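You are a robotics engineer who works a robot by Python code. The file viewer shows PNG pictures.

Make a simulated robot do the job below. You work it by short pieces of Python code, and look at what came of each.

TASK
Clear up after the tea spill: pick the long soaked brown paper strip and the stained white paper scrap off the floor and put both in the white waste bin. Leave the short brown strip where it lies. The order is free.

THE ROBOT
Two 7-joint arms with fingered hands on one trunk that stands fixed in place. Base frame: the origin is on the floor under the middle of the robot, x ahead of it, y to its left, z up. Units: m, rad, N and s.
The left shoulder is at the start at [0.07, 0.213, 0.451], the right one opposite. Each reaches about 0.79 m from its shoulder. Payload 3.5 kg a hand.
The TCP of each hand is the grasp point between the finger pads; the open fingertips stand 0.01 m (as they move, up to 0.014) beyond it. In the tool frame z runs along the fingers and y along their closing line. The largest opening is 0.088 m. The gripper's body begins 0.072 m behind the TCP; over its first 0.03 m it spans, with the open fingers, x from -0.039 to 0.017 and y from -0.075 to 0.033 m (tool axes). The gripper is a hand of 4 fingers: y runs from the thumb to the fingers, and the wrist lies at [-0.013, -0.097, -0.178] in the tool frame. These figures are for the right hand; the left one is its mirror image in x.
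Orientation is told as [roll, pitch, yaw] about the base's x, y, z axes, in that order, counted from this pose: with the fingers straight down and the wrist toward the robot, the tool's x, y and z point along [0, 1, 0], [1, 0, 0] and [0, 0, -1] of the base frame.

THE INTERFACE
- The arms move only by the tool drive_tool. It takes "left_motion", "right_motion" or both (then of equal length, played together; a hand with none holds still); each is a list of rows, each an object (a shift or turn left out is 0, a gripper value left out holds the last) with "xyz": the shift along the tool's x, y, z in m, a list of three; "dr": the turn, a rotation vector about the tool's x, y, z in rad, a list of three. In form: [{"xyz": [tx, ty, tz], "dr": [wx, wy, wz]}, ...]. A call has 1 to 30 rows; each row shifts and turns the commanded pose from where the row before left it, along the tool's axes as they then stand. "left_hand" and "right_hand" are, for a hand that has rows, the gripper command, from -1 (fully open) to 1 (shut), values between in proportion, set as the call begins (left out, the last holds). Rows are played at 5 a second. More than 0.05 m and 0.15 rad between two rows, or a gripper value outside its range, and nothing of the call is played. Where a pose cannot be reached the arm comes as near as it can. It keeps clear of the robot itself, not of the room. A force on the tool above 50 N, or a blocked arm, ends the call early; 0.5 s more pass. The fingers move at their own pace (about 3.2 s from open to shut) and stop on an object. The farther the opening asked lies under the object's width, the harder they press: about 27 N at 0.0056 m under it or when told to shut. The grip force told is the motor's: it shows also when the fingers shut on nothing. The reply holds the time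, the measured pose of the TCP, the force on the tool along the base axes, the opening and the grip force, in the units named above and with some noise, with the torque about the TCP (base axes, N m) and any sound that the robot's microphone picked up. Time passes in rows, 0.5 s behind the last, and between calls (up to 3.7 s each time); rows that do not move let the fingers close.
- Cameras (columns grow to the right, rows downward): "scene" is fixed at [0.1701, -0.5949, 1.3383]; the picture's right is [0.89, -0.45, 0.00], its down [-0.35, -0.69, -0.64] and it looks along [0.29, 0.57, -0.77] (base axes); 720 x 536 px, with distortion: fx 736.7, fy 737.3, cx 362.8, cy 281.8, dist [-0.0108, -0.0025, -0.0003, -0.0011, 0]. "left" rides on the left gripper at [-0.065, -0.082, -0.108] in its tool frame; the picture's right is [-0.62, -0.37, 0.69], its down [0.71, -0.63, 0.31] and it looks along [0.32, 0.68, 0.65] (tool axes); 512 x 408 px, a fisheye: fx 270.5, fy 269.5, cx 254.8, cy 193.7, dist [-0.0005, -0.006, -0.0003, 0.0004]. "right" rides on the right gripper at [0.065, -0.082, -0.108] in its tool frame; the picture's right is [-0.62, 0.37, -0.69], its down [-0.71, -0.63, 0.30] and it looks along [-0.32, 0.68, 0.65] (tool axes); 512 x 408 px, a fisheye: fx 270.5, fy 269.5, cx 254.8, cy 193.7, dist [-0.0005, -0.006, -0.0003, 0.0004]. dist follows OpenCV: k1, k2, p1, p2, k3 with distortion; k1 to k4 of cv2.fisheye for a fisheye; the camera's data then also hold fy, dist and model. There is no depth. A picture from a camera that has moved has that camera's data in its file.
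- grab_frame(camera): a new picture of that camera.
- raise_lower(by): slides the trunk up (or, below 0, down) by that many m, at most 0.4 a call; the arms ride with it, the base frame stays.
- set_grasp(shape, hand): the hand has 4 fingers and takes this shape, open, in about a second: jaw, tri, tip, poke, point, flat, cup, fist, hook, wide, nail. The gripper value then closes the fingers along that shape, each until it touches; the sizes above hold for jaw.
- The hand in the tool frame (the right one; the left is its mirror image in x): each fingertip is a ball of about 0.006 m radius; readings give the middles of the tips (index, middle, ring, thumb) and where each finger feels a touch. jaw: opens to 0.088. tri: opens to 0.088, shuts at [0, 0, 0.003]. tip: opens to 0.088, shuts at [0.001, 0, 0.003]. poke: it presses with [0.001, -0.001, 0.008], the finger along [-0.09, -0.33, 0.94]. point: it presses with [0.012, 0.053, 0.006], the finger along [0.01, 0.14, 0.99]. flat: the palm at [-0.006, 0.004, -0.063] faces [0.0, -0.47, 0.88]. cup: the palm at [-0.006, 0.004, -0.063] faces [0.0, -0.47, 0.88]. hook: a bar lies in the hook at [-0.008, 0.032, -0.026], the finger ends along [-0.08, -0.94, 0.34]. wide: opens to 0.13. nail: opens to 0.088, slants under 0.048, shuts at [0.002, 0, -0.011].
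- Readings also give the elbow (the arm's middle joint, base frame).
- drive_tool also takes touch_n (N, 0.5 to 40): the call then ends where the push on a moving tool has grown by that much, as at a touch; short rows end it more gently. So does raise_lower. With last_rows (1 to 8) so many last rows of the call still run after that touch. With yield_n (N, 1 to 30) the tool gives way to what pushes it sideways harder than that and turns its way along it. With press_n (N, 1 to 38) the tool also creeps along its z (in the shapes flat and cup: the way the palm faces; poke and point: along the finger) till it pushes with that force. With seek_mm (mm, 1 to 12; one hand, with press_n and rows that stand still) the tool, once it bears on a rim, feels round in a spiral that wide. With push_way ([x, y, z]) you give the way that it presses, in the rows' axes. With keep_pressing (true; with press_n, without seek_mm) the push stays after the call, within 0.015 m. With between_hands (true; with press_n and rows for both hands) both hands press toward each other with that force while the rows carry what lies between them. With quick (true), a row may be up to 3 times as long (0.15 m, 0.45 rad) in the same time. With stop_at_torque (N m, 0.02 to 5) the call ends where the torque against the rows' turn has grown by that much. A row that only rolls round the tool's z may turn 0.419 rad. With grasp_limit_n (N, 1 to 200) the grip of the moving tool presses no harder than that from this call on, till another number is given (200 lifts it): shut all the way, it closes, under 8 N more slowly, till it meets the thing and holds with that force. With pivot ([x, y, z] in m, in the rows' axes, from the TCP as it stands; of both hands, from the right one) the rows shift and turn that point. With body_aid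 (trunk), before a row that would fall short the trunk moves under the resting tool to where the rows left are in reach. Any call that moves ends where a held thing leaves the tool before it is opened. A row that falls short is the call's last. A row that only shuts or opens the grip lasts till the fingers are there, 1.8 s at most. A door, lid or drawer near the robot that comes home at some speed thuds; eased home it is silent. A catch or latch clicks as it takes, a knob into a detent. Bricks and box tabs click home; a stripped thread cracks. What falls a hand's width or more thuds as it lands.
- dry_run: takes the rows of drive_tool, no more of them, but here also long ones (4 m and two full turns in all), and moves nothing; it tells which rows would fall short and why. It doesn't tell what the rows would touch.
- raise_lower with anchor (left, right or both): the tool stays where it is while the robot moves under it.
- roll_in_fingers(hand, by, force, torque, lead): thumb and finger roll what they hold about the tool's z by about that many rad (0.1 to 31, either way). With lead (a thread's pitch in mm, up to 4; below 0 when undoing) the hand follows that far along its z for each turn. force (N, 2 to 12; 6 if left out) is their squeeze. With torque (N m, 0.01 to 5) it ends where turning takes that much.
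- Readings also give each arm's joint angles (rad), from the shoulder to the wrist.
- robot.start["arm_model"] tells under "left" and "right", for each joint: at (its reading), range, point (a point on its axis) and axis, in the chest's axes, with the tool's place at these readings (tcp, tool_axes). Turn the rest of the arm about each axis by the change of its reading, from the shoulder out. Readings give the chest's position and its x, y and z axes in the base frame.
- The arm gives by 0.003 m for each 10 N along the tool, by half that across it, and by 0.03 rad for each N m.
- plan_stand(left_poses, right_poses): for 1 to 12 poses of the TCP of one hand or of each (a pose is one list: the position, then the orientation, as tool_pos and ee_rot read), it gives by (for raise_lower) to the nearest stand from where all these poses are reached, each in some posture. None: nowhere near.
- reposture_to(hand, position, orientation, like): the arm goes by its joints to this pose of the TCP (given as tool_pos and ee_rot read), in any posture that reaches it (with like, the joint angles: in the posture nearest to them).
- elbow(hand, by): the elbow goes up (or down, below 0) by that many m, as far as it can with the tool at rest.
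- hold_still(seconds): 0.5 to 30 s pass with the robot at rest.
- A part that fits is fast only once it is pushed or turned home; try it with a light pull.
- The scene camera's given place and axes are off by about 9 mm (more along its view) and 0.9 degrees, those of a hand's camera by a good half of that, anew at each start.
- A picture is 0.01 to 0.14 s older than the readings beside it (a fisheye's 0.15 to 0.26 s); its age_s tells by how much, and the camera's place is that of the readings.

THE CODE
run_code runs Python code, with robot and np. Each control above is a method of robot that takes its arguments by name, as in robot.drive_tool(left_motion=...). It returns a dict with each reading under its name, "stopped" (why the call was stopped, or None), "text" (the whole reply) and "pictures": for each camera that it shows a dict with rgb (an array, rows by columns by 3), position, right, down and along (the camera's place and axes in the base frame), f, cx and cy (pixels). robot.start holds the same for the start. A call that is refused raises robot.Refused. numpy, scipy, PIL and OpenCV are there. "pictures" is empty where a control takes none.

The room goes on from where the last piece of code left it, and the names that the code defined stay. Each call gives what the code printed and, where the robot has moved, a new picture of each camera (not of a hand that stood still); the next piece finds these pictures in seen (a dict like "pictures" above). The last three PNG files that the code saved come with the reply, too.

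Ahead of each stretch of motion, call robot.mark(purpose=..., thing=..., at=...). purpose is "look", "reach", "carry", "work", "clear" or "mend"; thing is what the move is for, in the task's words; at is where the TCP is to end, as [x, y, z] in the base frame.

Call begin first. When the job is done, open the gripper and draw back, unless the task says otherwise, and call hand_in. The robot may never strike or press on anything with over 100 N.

Request:
begin()

```text
The code runs in /workdir/runs/start0.
time: 0.0
left_tool_pos: [0.5185, 0.2447, 0.6147]
left_ee_rot: [0.002, 0.0, 0.002]
left_ft_force: [-0.5, -0.3, 0.2]
left_moment: [-0.01, 0.0, 0.0]
left_width: 0.0878
left_finger_force: 0.0
left_shape: jaw
left_fingertips: [[-0.0057, 0.0492, 0.0026], [0.0088, 0.0494, 0.0029], [0.0232, 0.0496, -0.0003], [0.0004, -0.0498, 0.0017]]
left_joint angles: [2.964, -0.091, -0.424, 1.316, -0.667, -0.953, 0.335]
left_elbow: [0.1457, 0.1982, 0.7357]
right_tool_pos: [0.5108, -0.258, 0.6508]
right_ee_rot: [0.0, 0.0, 0.0]
right_ft_force: [-0.3, -0.5, 0.2]
right_moment: [-0.02, 0.01, -0.05]
right_width: 0.0874
right_finger_force: 0.1
right_shape: jaw
right_fingertips: [[0.0049, 0.0498, 0.002], [-0.009, 0.0498, 0.0032], [-0.0236, 0.05, -0.0002], [0.0007, -0.0496, 0.0008]]
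right_joint angles: [2.955, -0.009, -0.41, 1.148, -0.723, -1.1, 0.387]
right_elbow: [0.1511, -0.2252, 0.7396]
trunk travel left (down, up): [-0.015, 0.825]
chest position: [0.0015, -0.0001, 0.4516]
chest axes: [[1.0, 0.0004, -0.0024], [-0.0004, 1.0, 0.0001], [0.0024, -0.0001, 1.0]]
at 0 s; pictures: scene, right, left
```

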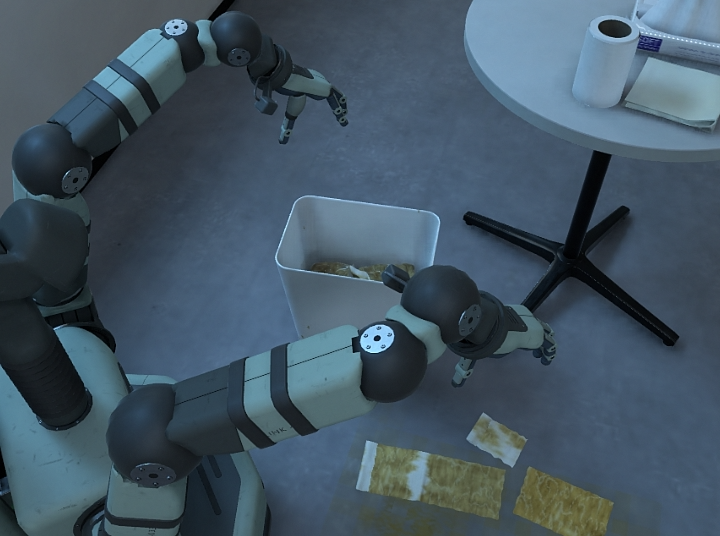

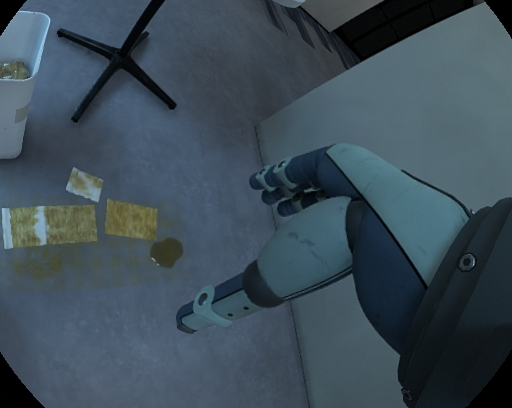

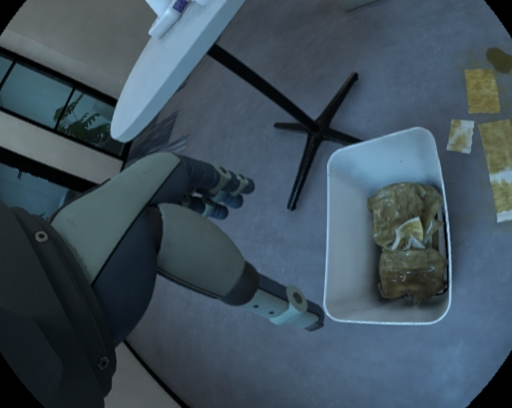

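```python
import numpy as np, cv2
from PIL import Image
S=robot.start
print(S.keys())
for k,p in S['pictures'].items():
    print(k,{a:(b if a!='rgb' else b.shape) for a,b in p.items()})
print(S['arm_model'])
def up(p,box,s,name):
    im=Image.fromarray(p['rgb'][box[1]:box[3],box[0]:box[2]].astype(np.uint8))
    im=im.resize((im.width*s,im.height*s),Image.BICUBIC); 
    a=np.asarray(im).astype(float); a=255*(a/255)**0.75
    Image.fromarray(a.astype(np.uint8)).save(name)
up(S['pictures']['scene'],(330,380,660,536),4,'a.png')
up(S['pictures']['right'],(0,130,220,300),5,'b.png')
up(S['pictures']['scene'],(250,170,480,370),4,'c.png')
```

```text
dict_keys(['stopped', 'text', 'time', 'left_tool_pos', 'left_ee_rot', 'left_ft_force', 'left_moment', 'left_width', 'left_finger_force', 'left_shape', 'left_fingertips', 'left_joint angles', 'left_elbow', 'right_tool_pos', 'right_ee_rot', 'right_ft_force', 'right_moment', 'right_width', 'right_finger_force', 'right_shape', 'right_fingertips', 'right_joint angles', 'right_elbow', 'trunk travel left (down, up)', 'chest position', 'chest axes', 'pictures', 'arm_model'])
scene {'position': array([ 0.1701, -0.5949,  1.3383]), 'right': array([ 0.8925, -0.4511,  0.    ]), 'down': array([-0.3475, -0.6874, -0.6378]), 'along': array([ 0.2877,  0.5692, -0.7702]), 'f': 736.7, 'cx': 362.8, 'cy': 281.8, 'fy': 737.3, 'dist': array([-0.0108, -0.0025, -0.0003, -0.0011,  0.    ]), 'model': 'radial', 'age_s': 0.082, 'rgb': (536, 720, 3)}
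right {'position': array([ 0.4283, -0.1949,  0.759 ]), 'right': array([ 0.3713, -0.6195,  0.6917]), 'down': array([-0.6289, -0.7159, -0.3036]), 'along': array([ 0.6832, -0.3222, -0.6553]), 'f': 270.5, 'cx': 254.8, 'cy': 193.7, 'fy': 269.5, 'dist': array([-0.0005, -0.006 , -0.0003,  0.0004]), 'model': 'fisheye', 'age_s': 0.215, 'rgb': (408, 512, 3)}
left {'position': array([0.4361, 0.178 , 0.7219]), 'right': array([-0.3653, -0.621 , -0.6935]), 'down': array([-0.6314,  0.7127, -0.3056]), 'along': array([ 0.684 ,  0.3262, -0.6524]), 'f': 270.5, 'cx': 254.8, 'cy': 193.7, 'fy': 269.5, 'dist': array([-0.0005, -0.006 , -0.0003,  0.0004]), 'model': 'fisheye', 'age_s': 0.221, 'rgb': (408, 512, 3)}
{'left': {'at': [2.96322, -0.09111, -0.42429, 1.31598, -0.66602, -0.95365, 0.33545], 'range': [[-1.15192, 2.96706], [-0.40143, 2.56563], [-2.56563, 2.56563], [0.03491, 2.51327], [-1.46608, 1.46608], [-2.00713, 2.00713], [-3.00197, 3.00197]], 'point': [[0.0689, 0.1454, 0.0003], [0.0689, 0.2129, 0.0003], [0.0843, 0.2049, 0.0871], [0.1465, 0.198, 0.2861], [0.3483, 0.2753, 0.3429], [0.418, 0.256, 0.3433], [0.4513, 0.2561, 0.2995]], 'axis': [[0.0, -1.0, 0.0001], [-0.9846, 0.0, 0.1751], [-0.1744, 0.0909, -0.9805], [-0.3909, 0.9075, 0.1537], [-0.0591, -0.1913, 0.9797], [-0.2603, -0.9446, -0.2001], [-0.6059, -0.0016, 0.7956]], 'slides': [False, False, False, False, False, False, False], 'tcp': [0.5158, 0.2437, 0.166], 'tool_axes': [[-0.0017, 1.0, 0.0007], [1.0, 0.0017, 0.0051], [0.0051, 0.0007, -1.0]]}, 'right': {'at': [2.95537, -0.00855, -0.40928, 1.14773, -0.72187, -1.09938, 0.38694], 'range': [[-1.15192, 2.96706], [-0.40143, 2.56563], [-2.56563, 2.56563], [0.03491, 2.51327], [-1.46608, 1.46608], [-2.00713, 2.00713], [-3.00197, 3.00197]], 'point': [[0.0689, -0.1454, 0.0003], [0.0689, -0.2128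, 0.0003], [0.0851, -0.2121, 0.0874], [0.1489, -0.2218, 0.2857], [0.342, -0.2965, 0.3698], [0.4094, -0.2722, 0.3798], [0.4427, -0.2722, 0.336]], 'axis': [[0.0, -1.0, 0.0001], [0.9832, 0.0, -0.1827], [0.1827, 0.0086, 0.9831], [0.3899, 0.9173, -0.0805], [0.2039, -0.1712, -0.9639], [0.3008, -0.926, 0.2282], [0.6048, 0.0003, -0.7963]], 'slides': [False, False, False, False, False, False, False], 'tcp': [0.5069, -0.2595, 0.2023], 'tool_axes': [[-0.0003, 1.0, 0.0001], [1.0, 0.0003, 0.0038], [0.0038, 0.0001, -1.0]]}}
at 0 s; pictures: a.png, b.png, c.png
```

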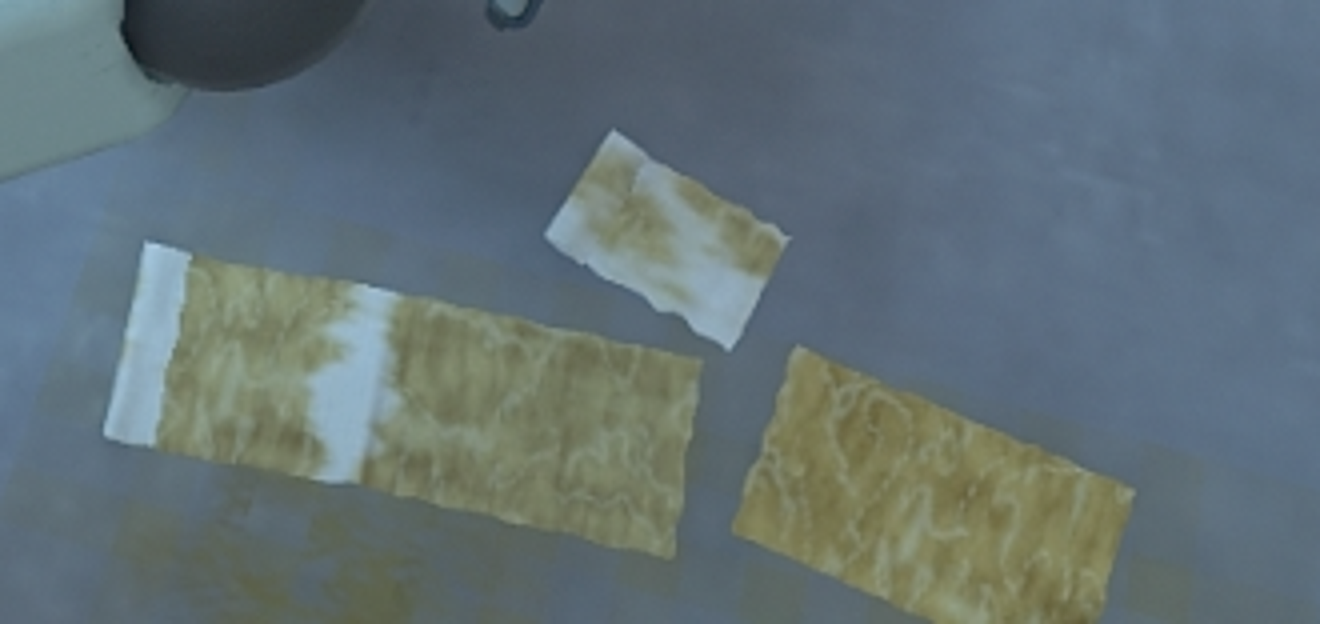

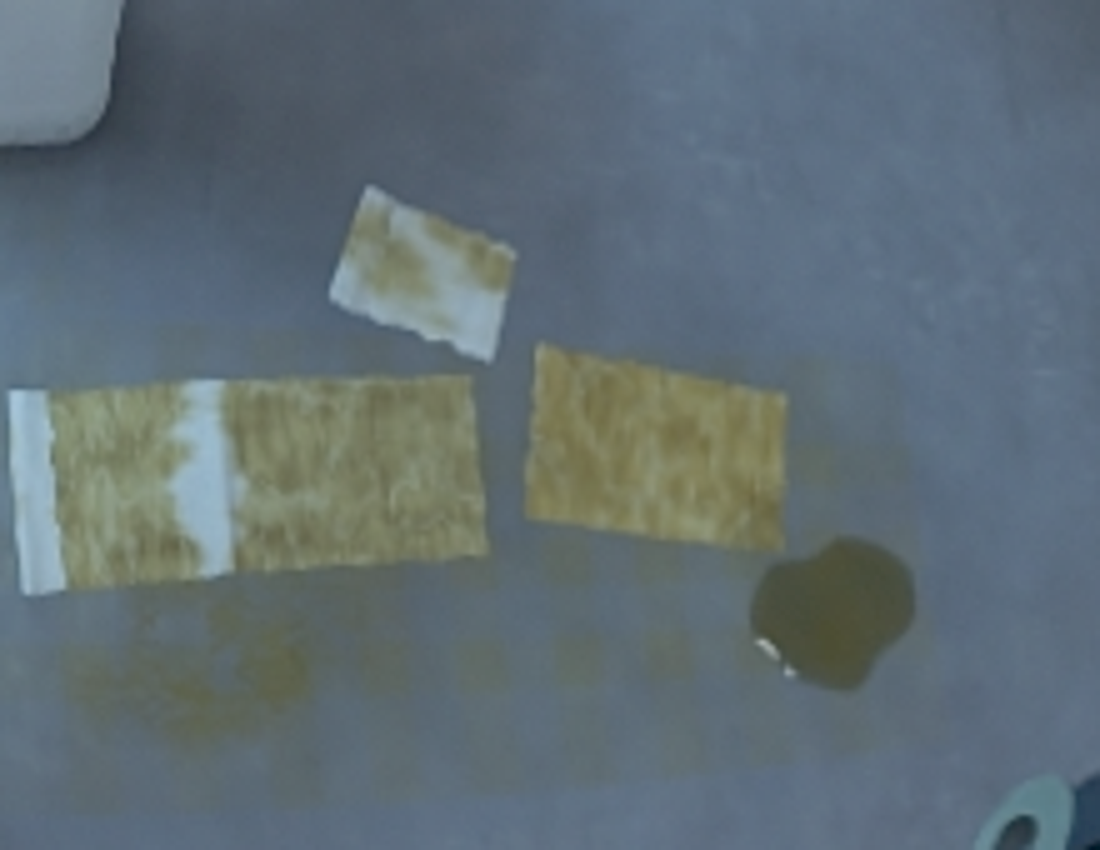

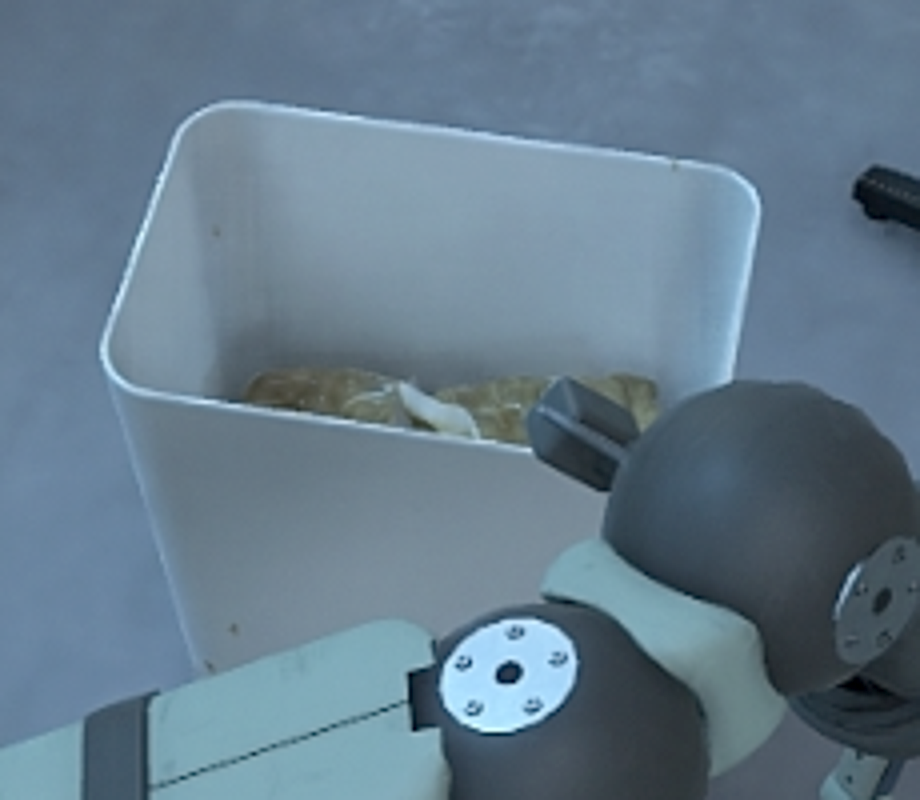

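```python
def ray(p,u,v):
    K=np.array([[p['f'],0,p['cx']],[0,p['fy'],p['cy']],[0,0,1]])
    pt=np.array([[[u,v]]],float)
    if p['model']=='fisheye': n=cv2.fisheye.undistortPoints(pt,K,np.array(p['dist']).reshape(4,1))[0,0]
    else: n=cv2.undistortPoints(pt,K,np.array(p['dist']))[0,0]
    d=n[0]*p['right']+n[1]*p['down']+p['along']
    return np.array(p['position']),d/np.linalg.norm(d)
def onz(p,u,v,z=0):
    o,d=ray(p,u,v); return o+d*(z-o[2])/d[2]
def proj(p,X):
    X=np.atleast_2d(X)-p['position']
    c=np.stack([X@p['right'],X@p['down'],X@p['along']],1)
    K=np.array([[p['f'],0,p['cx']],[0,p['fy'],p['cy']],[0,0,1]])
    if p['model']=='fisheye': r,_=cv2.fisheye.projectPoints(c.reshape(-1,1,3),np.zeros(3),np.zeros(3),K,np.array(p['dist']).reshape(4,1))
    else: r,_=cv2.projectPoints(c,np.zeros(3),np.zeros(3),K,np.array(p['dist']))
    return r.reshape(-1,2)
def tri(rs):
    A=np.zeros((3,3));b=np.zeros(3)
    for o,d in rs:
        M=np.eye(3)-np.outer(d,d);A+=M;b+=M@o
    X=np.linalg.solve(A,b)
    return X,[np.linalg.norm(np.cross(X-o,d)) for o,d in rs]
np.set_printoptions(precision=4,suppress=True)
P=S['pictures'];sc=P['scene'];rc=P['right'];lc=P['left']
fa=lambda u,v:(330+(u+.5)/4-.5,380+(v+.5)/4-.5)
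fb=lambda u,v:((u+.5)/5-.5,130+(v+.5)/5-.5)
pairs={'L1':((146,241),(9,391)),'L2':((702,361),(472,376)),'L3':((675,559),(489,553)),'L4':((104,436),(24,596)),
'W1':((613,129),(370,184)),'W2':((791,238),(518,252)),'W3':((730,351),(491,362)),'W4':((545,236),(329,298)),
'S1':((797,346),(539,344)),'S2':((1136,491),(788,396)),'S4':((732,530),(527,517))}
for k,(a,b) in pairs.items():
    print(k,onz(sc,*fa(*a)),onz(rc,*fb(*b)),tri([ray(sc,*fa(*a)),ray(rc,*fb(*b))]))
up(lc,(300,30,512,340),4,'a.png')
up(rc,(0,0,120,170),6,'b.png')
```

```text
L1 [0.4906 0.0243 0.    ] [0.486  0.0263 0.    ] (array([0.487 , 0.0222, 0.0083]), [np.float64(0.0023452321884394937), np.float64(0.002345232188439451)])
L2 [ 0.7032 -0.1558  0.    ] [ 0.6965 -0.1524 -0.    ] (array([ 0.7037, -0.1522, -0.0104]), [np.float64(0.003366138857262409), np.float64(0.003366138857262668)])
L3 [ 0.6365 -0.2331  0.    ] [ 0.6292 -0.2276  0.    ] (array([ 0.6363, -0.2292, -0.0115]), [np.float64(0.004080716176632443), np.float64(0.004080716176632391)])
L4 [ 0.426  -0.0585  0.    ] [ 0.4202 -0.0555  0.    ] (array([ 0.4225, -0.0588,  0.0065]), [np.float64(0.0030896010324391048), np.float64(0.0030896010324390393)])
W1 [ 0.734  -0.0277  0.    ] [ 0.7287 -0.0276 -0.    ] (array([ 0.7315, -0.0276, -0.0006]), [np.float64(0.002506425580142758), np.float64(0.002506425580142817)])
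W2 [ 0.7801 -0.1206  0.    ] [ 0.7718 -0.1184  0.    ] (array([ 0.7811, -0.1171, -0.0113]), [np.float64(0.0038032092970649903), np.float64(0.0038032092970648715)])
W3 [ 0.7183 -0.1576  0.    ] [ 0.7112 -0.1545  0.    ] (array([ 0.7186, -0.1543, -0.01  ]), [np.float64(0.0035398655683385547), np.float64(0.0035398655683385035)])
W4 [ 0.6705 -0.0638 -0.    ] [ 0.6635 -0.0623  0.    ] (array([ 0.6671, -0.063 , -0.0004]), [np.float64(0.0034748079350340666), np.float64(0.0034748079350341537)])
S1 [ 0.7491 -0.1703  0.    ] [ 0.7413 -0.167   0.    ] (array([ 0.7502, -0.1667, -0.0118]), [np.float64(0.0037144838230866884), np.float64(0.003714483823086647)])
S2 [ 0.8498 -0.3045  0.    ] [ 0.8393 -0.3006  0.    ] (array([ 0.8518, -0.3024, -0.0136]), [np.float64(0.004478508289963322), np.float64(0.004478508289963276)])
S4 [ 0.6681 -0.2335  0.    ] [ 0.6607 -0.2304  0.    ] (array([ 0.6663, -0.2315, -0.0057]), [np.float64(0.0037724611142103633), np.float64(0.003772461114210481)])
at 0 s; pictures: a.png, b.png
```

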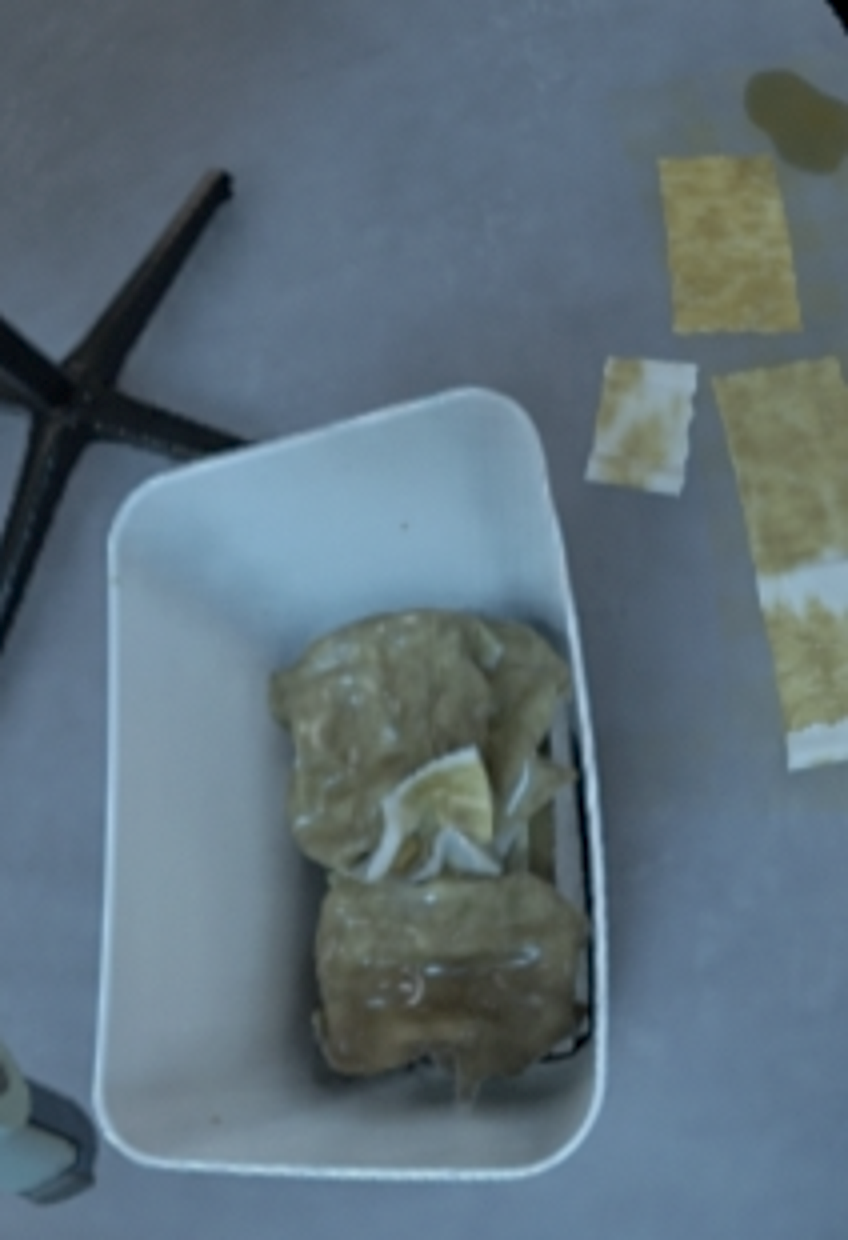

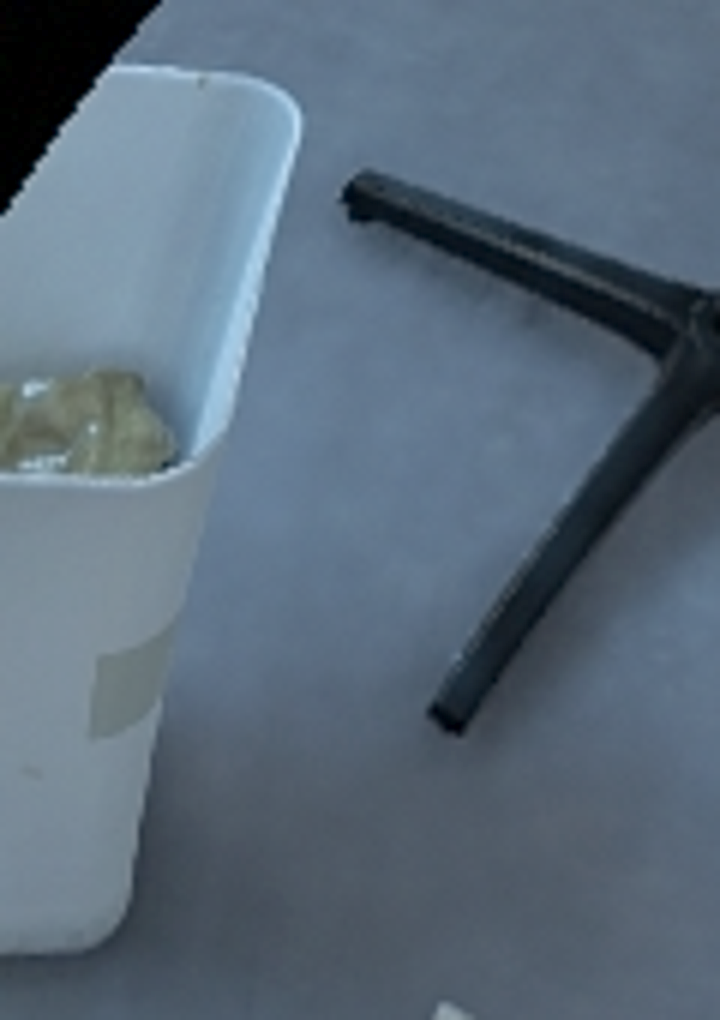

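```python
from scipy.optimize import least_squares
fl=lambda u,v:(300+(u+.5)/4-.5,30+(v+.5)/4-.5)
fc=lambda u,v:(250+(u+.5)/4-.5,170+(v+.5)/4-.5)
fr=lambda u,v:((u+.5)/6-.5,(v+.5)/6-.5)
Lp=[(113,560),(110,750),(105,950),(99,1090),(115,1145),(160,1165),(350,1172),(520,1174),(575,1145),(601,1080),(600,900),(580,680),(548,490),(525,415),(475,391),(320,433),(170,478),(130,503)]
Sp=[(240,103),(450,132),(680,163),(740,178),(757,215),(745,310),(190,120),(150,220),(104,350),(125,388),(300,416),(500,446)]
Rp=[(130,69),(240,76),(298,120),(265,270),(228,420),(190,467),(120,481),(10,478)]
def res(x):
    cx,cy,h,th,a,b,r=x;out=[]
    for cam,pts,f in((lc,Lp,fl),(sc,Sp,fc),(rc,Rp,fr)):
        for q in pts:
            X=onz(cam,*f(*q),h)[:2]-[cx,cy]
            l=np.abs([X@[np.cos(th),np.sin(th)],X@[-np.sin(th),np.cos(th)]])-[a-r,b-r]
            out.append(np.linalg.norm(np.maximum(l,0))+min(max(l),0)-r)
    return out
r=least_squares(res,[.55,.2,.3,-.6,.14,.1,.03]);print(r.x,np.abs(r.fun).max())
binp=r.x
for k,q in dict(W1=(586,479),W2=(608,357),W3=(697,364),W4=(681,495),L1=(789,771),L2=(712,378)).items(): print(k,onz(lc,*fl(*q)))
print('contents',tri([ray(lc,*fl(378,875)),ray(sc,*fc(402,385))]))
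print('table foot',onz(rc,*fr(447,730)),onz(rc,*fr(355,215)))
print('table edge',[onz(sc,*q,0.72) for q in [(465,30),(490,88),(560,130),(640,148),(719,150)]])
print('base', onz(sc,268,520,0.1),onz(sc,245,455,0.2),onz(sc,170,378,0.2))
for yaw in (-.7,0,.4,.87):
  for pos in ([.56,-.105,.005],[.72,-.09,.005],[.47,-.03,.005]):
    print(yaw,pos,robot.plan_stand(right_poses=[pos+[0,0,yaw]])['text'])
```

```text
[ 0.5734  0.21    0.3712 -0.6638  0.1335  0.09    0.0234] 0.005464943573879916
W1 [ 0.7355 -0.0377  0.    ]
W2 [ 0.7822 -0.1265  0.    ]
W3 [ 0.7224 -0.1637  0.    ]
W4 [ 0.6723 -0.0729  0.    ]
L1 [0.4943 0.0167 0.    ]
L2 [ 0.7066 -0.1613  0.    ]
contents (array([0.5622, 0.2289, 0.2856]), [np.float64(0.0025012453816844896), np.float64(0.002501245381684389)])
table foot [0.8259 0.0887 0.    ] [0.987  0.4432 0.    ]
table edge [array([0.7645, 0.2356, 0.72  ]), array([0.7178, 0.095 , 0.72  ]), array([ 0.7498, -0.0238,  0.72  ]), array([ 0.8202, -0.0997,  0.72  ]), array([ 0.9089, -0.1486,  0.72  ])]
base [ 0.2467 -0.0815  0.1   ] [ 0.2484 -0.0014  0.2   ] [0.1818 0.202  0.2   ]
-0.7 [0.56, -0.105, 0.005] by: 0.0
-0.7 [0.72, -0.09, 0.005] by: None
-0.7 [0.47, -0.03, 0.005] by: 0.0
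0 [0.56, -0.105, 0.005] by: 0.0
0 [0.72, -0.09, 0.005] by: None
0 [0.47, -0.03, 0.005] by: 0.0
0.4 [0.56, -0.105, 0.005] by: 0.0
0.4 [0.72, -0.09, 0.005] by: None
0.4 [0.47, -0.03, 0.005] by: 0.0
0.87 [0.56, -0.105, 0.005] by: 0.0
0.87 [0.72, -0.09, 0.005] by: None
0.87 [0.47, -0.03, 0.005] by: 0.0
at 0 s; pictures: scene
```

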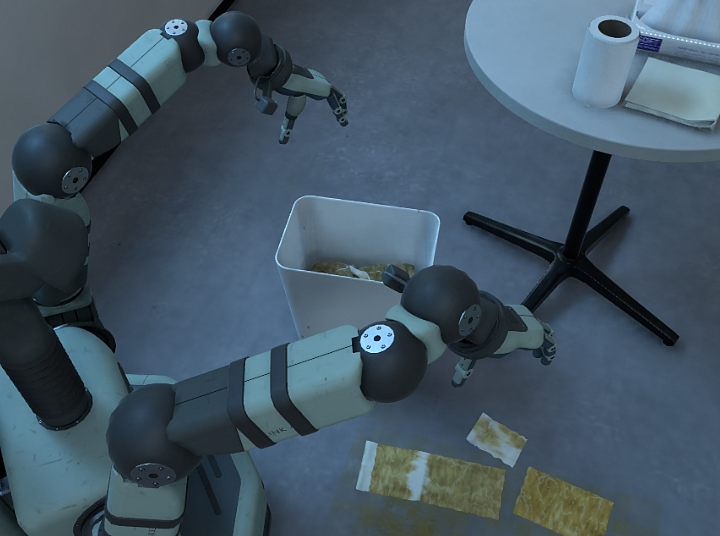

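```python
from scipy.spatial.transform import Rotation as Ro, Slerp
R0=np.array([[0,1,0],[1,0,0],[0,0,-1]],float).T
def Rof(rpy): return Ro.from_euler('xyz',rpy).as_matrix()@R0
def rpyof(R): return Ro.from_matrix(R@R0.T).as_euler('xyz')
AM=S['arm_model']
def fk(h,q,cz=0.4516):
    m=AM[h];R=np.eye(3);t=np.zeros(3);pts=[]
    for i in range(7):
        p=np.array(m['point'][i]);a=np.array(m['axis'][i]);a/=np.linalg.norm(a)
        pts.append(R@p+t)
        Ri=Ro.from_rotvec(a*(q[i]-m['at'][i])).as_matrix()
        t=t+R@(p-Ri@p);R=R@Ri
    C=np.array(S['chest axes']).T;c=np.array([.0015,0,cz])
    return C@(R@np.array(m['tcp'])+t)+c,C@R@np.array(m['tool_axes']).T,np.array(pts)@C.T+c
print(fk('right',AM['right']['at']))
def ik(h,p,R,q0,cz=0.4516):
    lo,hi=np.array(AM[h]['range']).T
    q0=np.clip(q0,lo+1e-3,hi-1e-3)
    def f(q):
        a,B,_=fk(h,q,cz);return np.r_[a-p,0.3*Ro.from_matrix(B@R.T).as_rotvec(),0.001*(q-q0)]
    r=least_squares(f,q0,bounds=(lo,hi));return r.x,np.linalg.norm(r.fun[:3]),np.linalg.norm(r.fun[3:6])/.3
def ok(p,R): return robot.plan_stand(right_poses=[[float(x) for x in list(p)+list(rpyof(R))]])['by']
Wc=np.array([.723,-.093,.008]); us=np.array([np.cos(.51),np.sin(.51),0])
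def Ryaw(yaw,pitch=0,roll=0):
    return Ro.from_euler('z',yaw).as_matrix()@Ro.from_euler('y',pitch).as_matrix()@Ro.from_euler('x',roll).as_matrix()@R0
for yaw,pi,ro in [(.51,0,0),(.51,0,-.15),(.51,0,-.3),(.51,-.1,0),(.51,-.2,0),(.2,0,0),(-.4,0,.3),(-.4,0,.5),(-.7,0,.4),(-.7,0,.6),(-1.11,0,.4),(-1.11,0,.6),(-1.11,0,.8)]:
    R=Ryaw(yaw,pi,ro)
    print(yaw,pi,ro,R[:,2],[(d,ok(Wc+d*us,R)) for d in (.01,0,-.01,-.02,-.03,-.04)])
```

```text
(array([ 0.509 , -0.2593,  0.6527]), array([[-0.0007,  1.    ,  0.0014],
       [ 1.    ,  0.0007,  0.0002],
       [ 0.0002,  0.0014, -1.    ]]), array([[ 0.0705, -0.1454,  0.4517],
       [ 0.0705, -0.2128,  0.4517],
       [ 0.0869, -0.2121,  0.5388],
       [ 0.1512, -0.2218,  0.7369],
       [ 0.3445, -0.2964,  0.8205],
       [ 0.4119, -0.2721,  0.8304],
       [ 0.4451, -0.2721,  0.7865]]))
0.51 0 0 [ 0.  0. -1.] [(0.01, None), (0, None), (-0.01, None), (-0.02, None), (-0.03, None), (-0.04, None)]
0.51 0 -0.15 [ 0.073  -0.1304 -0.9888] [(0.01, None), (0, None), (-0.01, None), (-0.02, None), (-0.03, None), (-0.04, None)]
0.51 0 -0.3 [ 0.1443 -0.2579 -0.9553] [(0.01, None), (0, None), (-0.01, None), (-0.02, None), (-0.03, None), (-0.04, None)]
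0.51 -0.1 0 [ 0.0871  0.0487 -0.995 ] [(0.01, None), (0, None), (-0.01, None), (-0.02, None), (-0.03, None), (-0.04, None)]
0.51 -0.2 0 [ 0.1734  0.097  -0.9801] [(0.01, None), (0, None), (-0.01, None), (-0.02, None), (-0.03, None), (-0.04, None)]
0.2 0 0 [ 0.  0. -1.] [(0.01, None), (0, None), (-0.01, None), (-0.02, None), (-0.03, None), (-0.04, None)]
-0.4 0 0.3 [ 0.1151  0.2722 -0.9553] [(0.01, None), (0, None), (-0.01, None), (-0.02, None), (-0.03, None), (-0.04, None)]
-0.4 0 0.5 [ 0.1867  0.4416 -0.8776] [(0.01, None), (0, None), (-0.01, None), (-0.02, None), (-0.03, None), (-0.04, None)]
-0.7 0 0.4 [ 0.2509  0.2978 -0.9211] [(0.01, None), (0, None), (-0.01, None), (-0.02, None), (-0.03, None), (-0.04, None)]
-0.7 0 0.6 [ 0.3638  0.4319 -0.8253] [(0.01, None), (0, None), (-0.01, None), (-0.02, None), (-0.03, None), (-0.04, None)]
-1.11 0 0.4 [ 0.3488  0.1732 -0.9211] [(0.01, None), (0, None), (-0.01, None), (-0.02, None), (-0.03, None), (-0.04, None)]
-1.11 0 0.6 [ 0.5057  0.2511 -0.8253] [(0.01, None), (0, None), (-0.01, None), (-0.02, None), (-0.03, None), (-0.04, None)]
-1.11 0 0.8 [ 0.6425  0.319  -0.6967] [(0.01, None), (0, None), (-0.01, None), (-0.02, None), (-0.03, None), (-0.04, None)]
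at 0 s; pictures: scene
```

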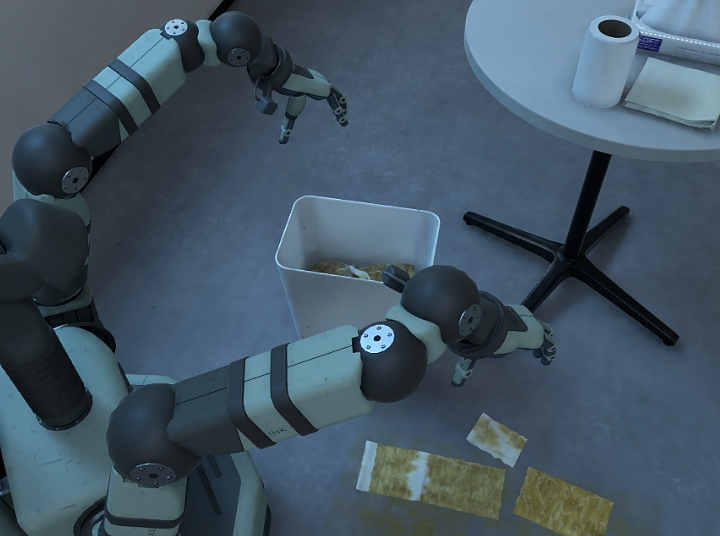

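```python
from scipy.optimize import minimize
q0=np.array(AM['right']['at'])
# follow path down
q=q0.copy()
for s in np.linspace(0,1,12):
    p=np.array([.511,-.258,.65])*(1-s)+s*np.array([.56,-.105,.008])
    q,e,er=ik('right',p,Ryaw(-.7*s),q);print(q,round(e,4),fk('right',q)[2][3])
qd=q.copy()
for cz in (.4516,.437):
  for yaw,pi,ro in [(.2,0,0),(.2,-.15,0),(.2,-.3,0),(.2,-.5,0),(.2,-.7,0),(.51,0,0),(.51,0,-.3),(-.2,0,.3),(-.4,0,.5),(-.7,0,.6),(-1.11,0,.6),(-1.11,0,.8)]:
    R=Ryaw(yaw,pi,ro)
    lo,hi=np.array(AM['right']['range']).T
    def f(q):
        a,B,_=fk('right',q,cz);return np.r_[(a-Wc)*[1,1,30],10*Ro.from_matrix(B@R.T).as_rotvec()]
    r=least_squares(f,qd,bounds=(lo,hi));print(cz,yaw,pi,ro,fk('right',r.x,cz)[0],r.x)
```

```text
[ 2.9504 -0.0133 -0.4103  1.1522 -0.72   -1.0915  0.3873] 0.0 [ 0.1526 -0.2204  0.7366]
[ 2.9671 -0.1687 -0.4835  1.4344 -0.671  -0.8569  0.3609] 0.0 [ 0.1466 -0.1765  0.736 ]
[ 2.9466 -0.2867 -0.4828  1.6403 -0.6036 -0.6674  0.3652] 0.0 [ 0.1511 -0.1422  0.7282]
[ 2.8981 -0.3801 -0.4477  1.7893 -0.5341 -0.4978  0.4086] 0.0 [ 0.1629 -0.1149  0.7159]
[ 2.8475 -0.4014 -0.3198  1.8935 -0.3668 -0.3556  0.4515] 0.0 [ 0.1764 -0.1058  0.7072]
[ 2.7585 -0.4014 -0.1892  1.9461 -0.1938 -0.2259  0.5303] 0.0 [ 0.1991 -0.1025  0.6951]
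[ 2.6283 -0.4014 -0.0793  1.9485 -0.028  -0.1184  0.6365] 0.0 [ 0.2294 -0.0996  0.675 ]
[ 2.465  -0.4014  0.0094  1.9015  0.1377 -0.0426  0.7484] 0.0 [ 0.263  -0.0972  0.6454]
[ 2.2764 -0.4012  0.0744  1.8052  0.2984 -0.0014  0.846 ] 0.0 [ 0.2953 -0.0955  0.6055]
[ 2.0695 -0.4013  0.1147  1.6577  0.445   0.008   0.9139] 0.0 [ 0.3216 -0.0944  0.5559]
[ 1.846  -0.4014  0.1332  1.4522  0.5731 -0.0105  0.9407] 0.0 [ 0.3382 -0.0939  0.4976]
[ 1.5962 -0.4014  0.1351  1.165   0.6868 -0.0562  0.9112] 0.0 [ 0.3412 -0.0938  0.43  ]
0.4516 0.2 0 0 [ 0.6853 -0.0989  0.008 ] [ 1.1986 -0.1397  0.0003  0.1957 -0.0011 -0.3623 -0.0856]
0.4516 0.2 -0.15 0 [ 0.7019 -0.0963  0.008 ] [ 1.1669 -0.1304  0.0537  0.1957 -0.0012 -0.1822 -0.1418]
0.4516 0.2 -0.3 0 [ 0.7131 -0.0945  0.008 ] [ 1.1226 -0.0997  0.3234  0.1956 -0.002   0.0007 -0.4169]
0.4516 0.2 -0.5 0 [ 0.718  -0.0938  0.008 ] [ 1.059  -0.155  -0.3265  0.1958 -0.0006  0.2782  0.2299]
0.4516 0.2 -0.7 0 [ 0.7098 -0.095   0.008 ] [ 0.9864 -0.1344 -0.1953  0.1957 -0.0008  0.5508  0.0912]
0.4516 0.51 0 0 [ 0.6747 -0.0982  0.008 ] [ 1.1918 -0.0549  0.4268  0.1956 -0.0011 -0.4505 -0.7351]
0.4516 0.51 0 -0.3 [ 0.6916 -0.0992  0.008 ] [ 1.1869 -0.1899 -0.1718  0.1957 -0.0011 -0.2985 -0.3377]
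0.4516 -0.2 0 0.3 [ 0.6961 -0.0967  0.008 ] [ 1.1771 -0.1215  0.0061  0.1957 -0.0011 -0.2827  0.3931]
0.4516 -0.4 0 0.5 [ 0.7068 -0.0951  0.008 ] [ 1.146  -0.1087  0.0434  0.1957 -0.0012 -0.1609  0.6178]
0.4516 -0.7 0 0.6 [ 0.7147 -0.0946  0.008 ] [ 1.0881 -0.2363 -0.8558  0.1958 -0.0012 -0.1699  1.7663]
0.4516 -1.11 0 0.6 [ 0.6982 -0.1006  0.008 ] [ 1.0462 -0.3469 -1.2153  0.1959 -0.001  -0.5391  2.3862]
0.4516 -1.11 0 0.8 [ 0.7072 -0.0977  0.008 ] [ 0.9596 -0.1431  1.5917  0.1954 -0.001   0.6271 -0.3507]
0.437 0.2 0 0 [ 0.6923 -0.0978  0.008 ] [ 1.2262 -0.1415  0.0014  0.1957 -0.0011 -0.3897 -0.0823]
0.437 0.2 -0.15 0 [ 0.7095 -0.0951  0.008 ] [ 1.195  -0.133   0.0477  0.1957 -0.0012 -0.2098 -0.1313]
0.437 0.2 -0.3 0 [ 0.7214 -0.0932  0.008 ] [ 1.1535 -0.1095  0.2426  0.1957 -0.0018 -0.0259 -0.331 ]
0.437 0.2 -0.5 0 [ 0.6513 -0.0356  0.0081] [ 1.4426 -0.3346 -0.0512  1.0262  0.1628  0.7111  0.1723]
0.437 0.2 -0.7 0 [ 0.721  -0.0933  0.008 ] [ 1.0176 -0.1376 -0.1995  0.1957 -0.0007  0.5198  0.1002]
0.437 0.51 0 0 [ 0.6817 -0.0974  0.008 ] [ 1.22   -0.0577  0.4104  0.1956 -0.0011 -0.4751 -0.7123]
0.437 0.51 0 -0.3 [ 0.6986 -0.0978  0.008 ] [ 1.2149 -0.1912 -0.1606  0.1957 -0.0011 -0.3259 -0.3444]
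0.437 -0.2 0 0.3 [ 0.7035 -0.0957  0.008 ] [ 1.205  -0.1233  0.006   0.1957 -0.0011 -0.3104  0.3972]
0.437 -0.4 0 0.5 [ 0.6445 -0.0424  0.0082] [ 1.5367 -0.1801  0.1711  1.032   0.1358  0.2959  0.6555]
0.437 -0.7 0 0.6 [ 0.723 -0.093  0.008] [ 1.1247 -0.2323 -0.7285  0.1967  0.0166 -0.1903  1.6422]
0.437 -1.11 0 0.6 [ 0.7063 -0.0982  0.008 ] [ 1.0028 -0.1693  1.9514  0.1954 -0.0011  0.7496 -0.8004]
0.437 -1.11 0 0.8 [ 0.7162 -0.095   0.008 ] [ 0.984  -0.1481  1.6466  0.1954 -0.001   0.6332 -0.4073]
at 0 s; pictures: none, as the robot has not moved
```

```python
last=S
def pose(h,r=None):
    r=r or last
    return np.array(r[h+'_tool_pos'],float),Rof(r[h+'_ee_rot'])
def rows_from(ps,Rs):
    out=[]
    for i in range(1,len(ps)):
        out.append({'xyz':[float(x) for x in Rs[i-1].T@(ps[i]-ps[i-1])],'dr':[float(x) for x in Ro.from_matrix(Rs[i-1].T@Rs[i]).as_rotvec()]})
    return out
from scipy.ndimage import gaussian_filter1d
def path(wps,n=None,vmax=.042,wmax=.12,blend=0.04):
    # wps: list of (p,R); corners rounded, eased ends
    ps=np.array([w[0] for w in wps],float);Rs=Ro.from_matrix([w[1] for w in wps])
    seg=[max(np.linalg.norm(ps[i+1]-ps[i]),(Rs[i].inv()*Rs[i+1]).magnitude()*vmax/wmax,1e-5) for i in range(len(ps)-1)]
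    s=np.r_[0,np.cumsum(seg)];L=s[-1];N=600;u=np.linspace(0,L,N)
    Pd=np.stack([np.interp(u,s,ps[:,k]) for k in range(3)],1)
    if len(ps)>2 and blend>0:
        E=np.r_[2*Pd[0]-Pd[:0:-1],Pd,2*Pd[-1]-Pd[-2::-1]]
        Pd=gaussian_filter1d(E,blend/L*N,axis=0)[N-1:2*N-1]
    if n is None: n=max(3,int(np.ceil(L/vmax))+2)
    v=np.minimum(1,np.minimum(np.arange(n)+.7,np.arange(n)[::-1]+.7)/2.4);t=np.r_[0,np.cumsum(v)];t=np.clip(t/t[-1]*L,0,L)
    pp=np.stack([np.interp(t,u,Pd[:,k]) for k in range(3)],1)
    return pp,Slerp(s,Rs)(t).as_matrix()
print('wall',onz(sc,95,178),onz(sc,225,3))
for h in (.65,.7,.75):
    print(h,[onz(lc,*q,h)[:2] for q in [(112,128),(125,85),(150,38)]],[onz(sc,*q,h)[:2] for q in [(465,30),(490,80),(560,122)]])
pr,Rr=pose('right');pl,Rl=pose('left')
G=np.array([.562,-.105,.05])
W=[(pr,Rr),(G,Ryaw(-.7)),(G*[1,1,.1],Ryaw(-.7)),(np.array([.55,-.09,.55]),Ryaw(-.6)),(np.array([.58,.205,.55]),Ryaw(-.5)),(np.array([.58,.205,.36]),Ryaw(-.5))]
print(robot.dry_run(right_motion=rows_from([w[0] for w in W],[w[1] for w in W]))['text'])
W=[(pl,Rl),(np.array([.42,.52,.62]),Ryaw(-.35))]
print(robot.dry_run(left_motion=rows_from([w[0] for w in W],[w[1] for w in W]))['text'])
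for x,pi in [(.67,0),(.68,0),(.69,0),(.69,-.15),(.70,-.15),(.70,-.3),(.71,-.3)]:
    W=[(pr,Rr),(np.array([x-.02,-.085,.1]),Ryaw(.25,pi)),(np.array([x,-.085,.009]),Ryaw(.25,pi))]
    print(x,pi,robot.dry_run(right_motion=rows_from([w[0] for w in W],[w[1] for w in W]))['text'])
```

```text
wall [0.1939 1.0379 0.    ] [0.8086 1.7182 0.    ]
0.65 [array([0.9393, 0.412 ]), array([1.1175, 0.3731]), array([1.2321, 0.2521])] [array([0.8318, 0.3297]), array([0.7913, 0.1906]), array([0.8266, 0.056 ])]
0.7 [array([0.5894, 0.2493]), array([0.6436, 0.2374]), array([0.6786, 0.2006])] [array([0.7837, 0.2625]), array([0.7462, 0.1336]), array([0.7789, 0.0087])]
0.75 [array([0.2394, 0.0865]), array([0.1698, 0.1017]), array([0.125 , 0.1491])] [array([0.7356, 0.1954]), array([0.701 , 0.0765]), array([ 0.7312, -0.0386])]
right hand would fall short: row 4, 5 (row 4: the arm would meet the robot's body; short by 0.291 m and 0.105 rad; no clear posture reaches the last pose from here; with body_aid the robot looks for a place from which the rows are in reach)
right fingertips at the last pose, as now bent (base frame): [[0.624, 0.184, 0.359], [0.618, 0.172, 0.358], [0.611, 0.159, 0.361], [0.535, 0.227, 0.36]]
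every row is in reach
left fingertips at the last pose, as now bent (base frame): [[0.464, 0.497, 0.618], [0.47, 0.51, 0.617], [0.475, 0.523, 0.62], [0.373, 0.536, 0.619]]
0.67 0 every row is in reach
right fingertips at the last pose, as now bent (base frame): [[0.715, -0.069, 0.008], [0.719, -0.083, 0.007], [0.723, -0.096, 0.01], [0.62, -0.099, 0.009]]
0.68 0 every row is in reach
right fingertips at the last pose, as now bent (base frame): [[0.725, -0.069, 0.008], [0.729, -0.083, 0.007], [0.733, -0.096, 0.01], [0.63, -0.099, 0.009]]
0.69 0 right hand would fall short: row 2 (row 2: the arm is stretched; short by 0.005 m and 0.0 rad; no clear posture reaches the last pose from here; with body_aid the robot looks for a place from which the rows are in reach)
right fingertips at the last pose, as now bent (base frame): [[0.735, -0.069, 0.008], [0.739, -0.083, 0.007], [0.743, -0.096, 0.01], [0.64, -0.099, 0.009]]
0.69 -0.15 every row is in reach
right fingertips at the last pose, as now bent (base frame): [[0.735, -0.069, 0.015], [0.739, -0.083, 0.014], [0.742, -0.096, 0.017], [0.641, -0.099, 0.001]]
0.7 -0.15 every row is in reach
right fingertips at the last pose, as now bent (base frame): [[0.745, -0.069, 0.015], [0.749, -0.083, 0.014], [0.752, -0.096, 0.017], [0.651, -0.099, 0.001]]
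0.7 -0.3 every row is in reach
right fingertips at the last pose, as now bent (base frame): [[0.743, -0.07, 0.022], [0.748, -0.083, 0.022], [0.75, -0.097, 0.025], [0.653, -0.098, -0.006]]
0.71 -0.3 every row is in reach
right fingertips at the last pose, as now bent (base frame): [[0.753, -0.07, 0.022], [0.758, -0.083, 0.022], [0.76, -0.097, 0.025], [0.663, -0.098, -0.006]]
at 0 s; pictures: scene
```

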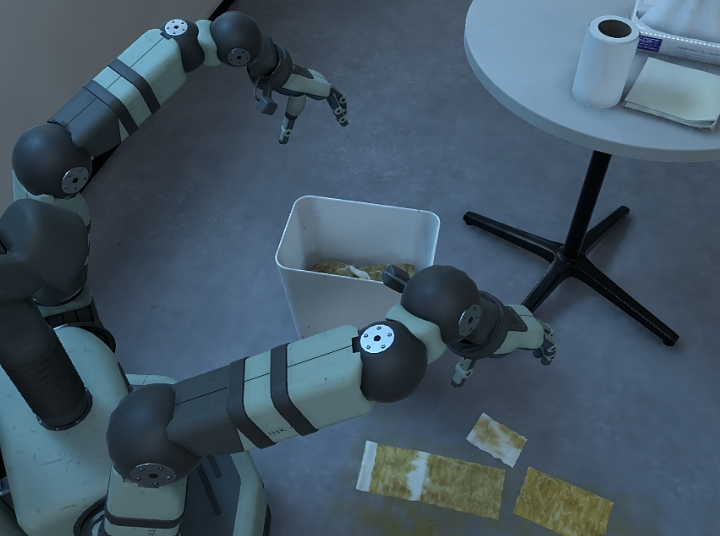

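```python
def dry(Wr,Wl=None):
    kw=dict(right_motion=rows_from([w[0] for w in Wr],[w[1] for w in Wr]))
    if Wl:
        Wl=Wl+[Wl[-1]]*(len(Wr)-len(Wl));kw['left_motion']=rows_from([w[0] for w in Wl],[w[1] for w in Wl])
    return robot.dry_run(**kw)['text'].split('\n')[0]
A=np.array
Wl=[(pl,Rl),(A([.42,.52,.62]),Ryaw(-.35))]
for yaw,pi in [(-.5,0),(0,0),(.4,0),(.8,0),(0,-.4),(.4,-.4),(.8,-.4)]:
    W=[(pr,Rr),(G,Ryaw(-.7)),(G*[1,1,.1],Ryaw(-.7)),(A([.55,-.09,.55]),Ryaw((yaw-.7)/2,pi/2)),(A([.58,.205,.55]),Ryaw(yaw,pi)),(A([.58,.205,.36]),Ryaw(yaw,pi))]
    print(yaw,pi,dry(W,Wl),ok(*W[-2]),ok(*W[-1]))
    q=qd.copy()
    pp,RR=path(W[2:],n=24)
    for i,(p,R) in enumerate(zip(pp,RR)):
        q,e,er=ik('right',p,R,q)
        if i in(13,19,24): print('   ',p,q,round(e,4),fk('right',q)[2][3])
```

```text
-0.5 0 right hand would fall short: row 4, 5 (row 4: the arm would meet the robot's body; short by 0.291 m and 0.105 rad; no clear posture reaches the last pose from here; with body_aid the robot looks for a place from which the rows are in reach) None None
    [ 0.5528 -0.0641  0.5413] [ 2.771  -0.3856  0.2836  1.1453  0.6986 -1.0729  0.3599] 0.0 [ 0.1942 -0.0943  0.6938]
    [0.5785 0.1903 0.5328] [ 2.4743 -0.4014  1.1391  0.8354  1.349  -0.4374  0.0908] 0.092 [ 0.2417 -0.0733  0.6496]
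    [0.58  0.205 0.36 ] [ 2.0029 -0.4014  1.4448  0.8295  1.4661  0.164   0.0927] 0.0757 [ 0.3085 -0.0711  0.5575]
0 0 right hand would fall short: row 4, 5 (row 4: the arm would meet the robot's body; short by 0.223 m and 0.262 rad; no clear posture reaches the last pose from here; it does with the tool turned by [0.524, 0.0, 0.0] rad about the base axes; with body_aid the robot looks for a place from which the rows are in reach) None None
    [ 0.5528 -0.0641  0.5413] [ 2.836  -0.2604  0.3502  1.2886  0.5257 -0.9232  0.2662] 0.0 [ 0.1813 -0.1272  0.7131]
    [0.5785 0.1903 0.5328] [ 2.5315 -0.4014  0.9127  0.8555  0.9137 -0.6677 -0.0899] 0.0572 [ 0.2354 -0.0764  0.657 ]
    [0.58  0.205 0.36 ] [ 1.9024 -0.4014  1.6418  0.7155  1.3453  0.3344 -0.5083] 0.0407 [ 0.316  -0.0709  0.5385]
0.4 0 right hand would fall short: row 4, 5 (row 4: the arm would meet the robot's body; short by 0.167 m and 0.314 rad; no clear posture reaches the last pose from here; it does with the tool turned by [0.244, -0.105, 0.0] rad about the base axes; with body_aid the robot looks for a place from which the rows are in reach) None None
    [ 0.5528 -0.0641  0.5413] [ 2.8589 -0.1739  0.3609  1.3589  0.3861 -0.847   0.1594] 0.0 [ 0.177  -0.1517  0.7216]
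    [0.5785 0.1903 0.5328] [ 2.5031 -0.4014  0.7369  0.782   0.5051 -0.8458 -0.184 ] 0.0353 [ 0.245  -0.0796  0.6511]
    [0.58  0.205 0.36 ] [ 2.0203 -0.4014  1.3035  0.7358  1.0513 -0.1335 -0.6978] 0.02 [ 0.3086 -0.0718  0.5582]
0.8 0 right hand would fall short: row 4, 5 (row 4: the arm would meet the robot's body; short by 0.121 m and 0.297 rad; no clear posture reaches the last pose from here; it does with the tool turned by [0.262, 0.0, 0.0] rad about the base axes; with body_aid the robot looks for a place from which the rows are in reach) None None
    [ 0.5528 -0.0641  0.5413] [ 2.8623 -0.1002  0.3465  1.3952  0.2348 -0.8075  0.0414] 0.0 [ 0.1772 -0.1735  0.7256]
    [0.5785 0.1903 0.5328] [ 2.3724 -0.4014  0.5893  0.5762  0.0577 -1.0376 -0.2316] 0.0225 [ 0.2723 -0.0827  0.6257]
    [0.58  0.205 0.36 ] [ 2.0869 -0.4014  0.9546  0.7367  0.6123 -0.5573 -0.756 ] 0.0083 [ 0.3069 -0.0757  0.5668]
0 -0.4 right hand would fall short: row 4, 5 (row 4: the arm would meet the robot's body; short by 0.171 m and 0.244 rad; the last pose is in reach with the trunk moved by 0.05 m; with body_aid the robot looks for a place from which the rows are in reach) None 0.1
    [ 0.5528 -0.0641  0.5413] [ 2.9271 -0.2505  0.4529  1.4875  0.6217 -0.6298  0.309 ] 0.0 [ 0.156  -0.1274  0.7225]
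    [0.5785 0.1903 0.5328] [ 2.2074 -0.4014  1.7174  0.7182  1.3775  0.4706 -0.5366] 0.0281 [ 0.2774 -0.0712  0.61  ]
    [0.58  0.205 0.36 ] [ 1.2878 -0.4014  2.1175  1.0831  0.2082  1.541  -1.8604] 0.0029 [ 0.3263 -0.0747  0.393 ]
0.4 -0.4 right hand would fall short: row 4 (row 4: the arm would meet the robot's body; short by 0.069 m and 0.14 rad; another posture of the arm reaches the last pose; with body_aid the robot looks for a place from which the rows are in reach) 0.2 0.0
    [ 0.5528 -0.0641  0.5413] [ 2.9536 -0.1391  0.4487  1.5775  0.4661 -0.529   0.1935] 0.0 [ 0.1503 -0.1595  0.7323]
    [0.5785 0.1903 0.5328] [ 2.5915 -0.4014  0.7981  1.0236  0.5082 -0.363  -0.083 ] 0.0 [ 0.2254 -0.0784  0.6659]
    [0.58  0.205 0.36 ] [ 2.2545 -0.4005  0.9151  1.2239  0.6389  0.1481 -0.1345] 0.0 [ 0.2853 -0.0766  0.6041]
0.8 -0.4 every row is in reach 0.2 0.0
    [ 0.5528 -0.0641  0.5413] [ 2.965  -0.0562  0.3944  1.6271  0.2673 -0.4779  0.0679] 0.0 [ 0.1484 -0.1851  0.7365]
    [0.5785 0.1903 0.5328] [ 2.5511 -0.2827  0.5971  1.0722 -0.0792 -0.4015 -0.1529] 0.0 [ 0.2455 -0.1149  0.6701]
    [0.58  0.205 0.36 ] [ 2.3394 -0.3767  0.5285  1.2922 -0.0782  0.0346 -0.2139] 0.0 [ 0.2812 -0.0907  0.6209]
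at 0 s; pictures: scene
```

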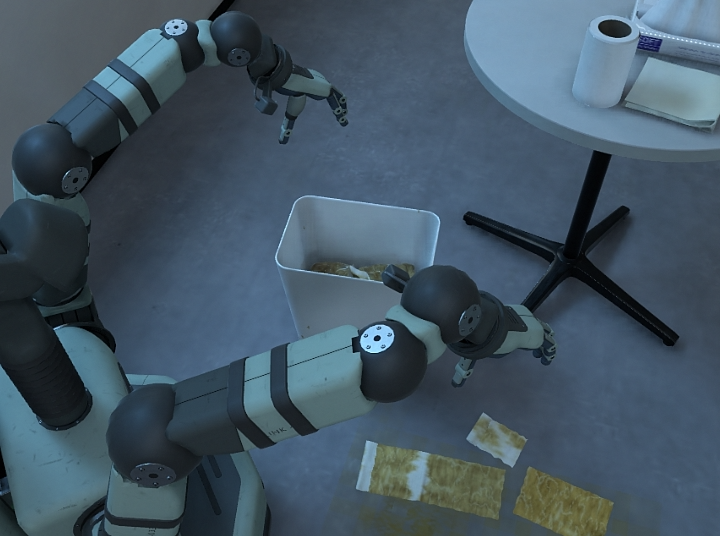

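```python
def show(r,h='right'):
    global last; last=r
    print('t',r['time'],'stopped',r['stopped'])
    for l in r['text'].split('\n'):
        if not l.startswith('left' if h=='right' else 'right') and not l.startswith('chest axes'): print('  ',l)
robot.mark(purpose='reach',thing='long soaked brown paper strip',at=[.562,-.105,.01])
pp,RR=path([pose('right'),(A([.562,-.105,.04]),Ryaw(-.7))]);n=len(pp)-1
lp,LR=path([pose('left'),(A([.46,.43,.62]),Ryaw(-.3))],n=n)
show(robot.drive_tool(right_motion=rows_from(pp,RR),left_motion=rows_from(lp,LR),right_hand=-0.7))
```

```text
t 4.8 stopped None
   time: 4.8
   right_tool_pos: [0.5611, -0.1064, 0.0406]
   right_ee_rot: [0.003, 0.005, -0.699]
   right_ft_force: [0.2, -0.7, -0.3]
   right_moment: [-0.02, 0.02, -0.01]
   right_width: 0.0742
   right_finger_force: 0.1
   right_shape: jaw
   right_fingertips: [[0.0048, 0.0429, 0.0027], [-0.0079, 0.043, 0.0031], [-0.0232, 0.0441, 0.0001], [-0.0002, -0.0445, 0.002]]
   right_joint angles: [1.67, -0.232, 0.447, 1.237, 0.897, 0.086, 0.717]
   right_elbow: [0.3552, -0.1308, 0.4512]
   right joints allow a turn about the tool's z of: [0.524, -2.443]
   trunk travel left (down, up): [-0.015, 0.825]
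   chest position: [0.0013, 0.0007, 0.4492]
at 5 s; pictures: scene, right, left
```

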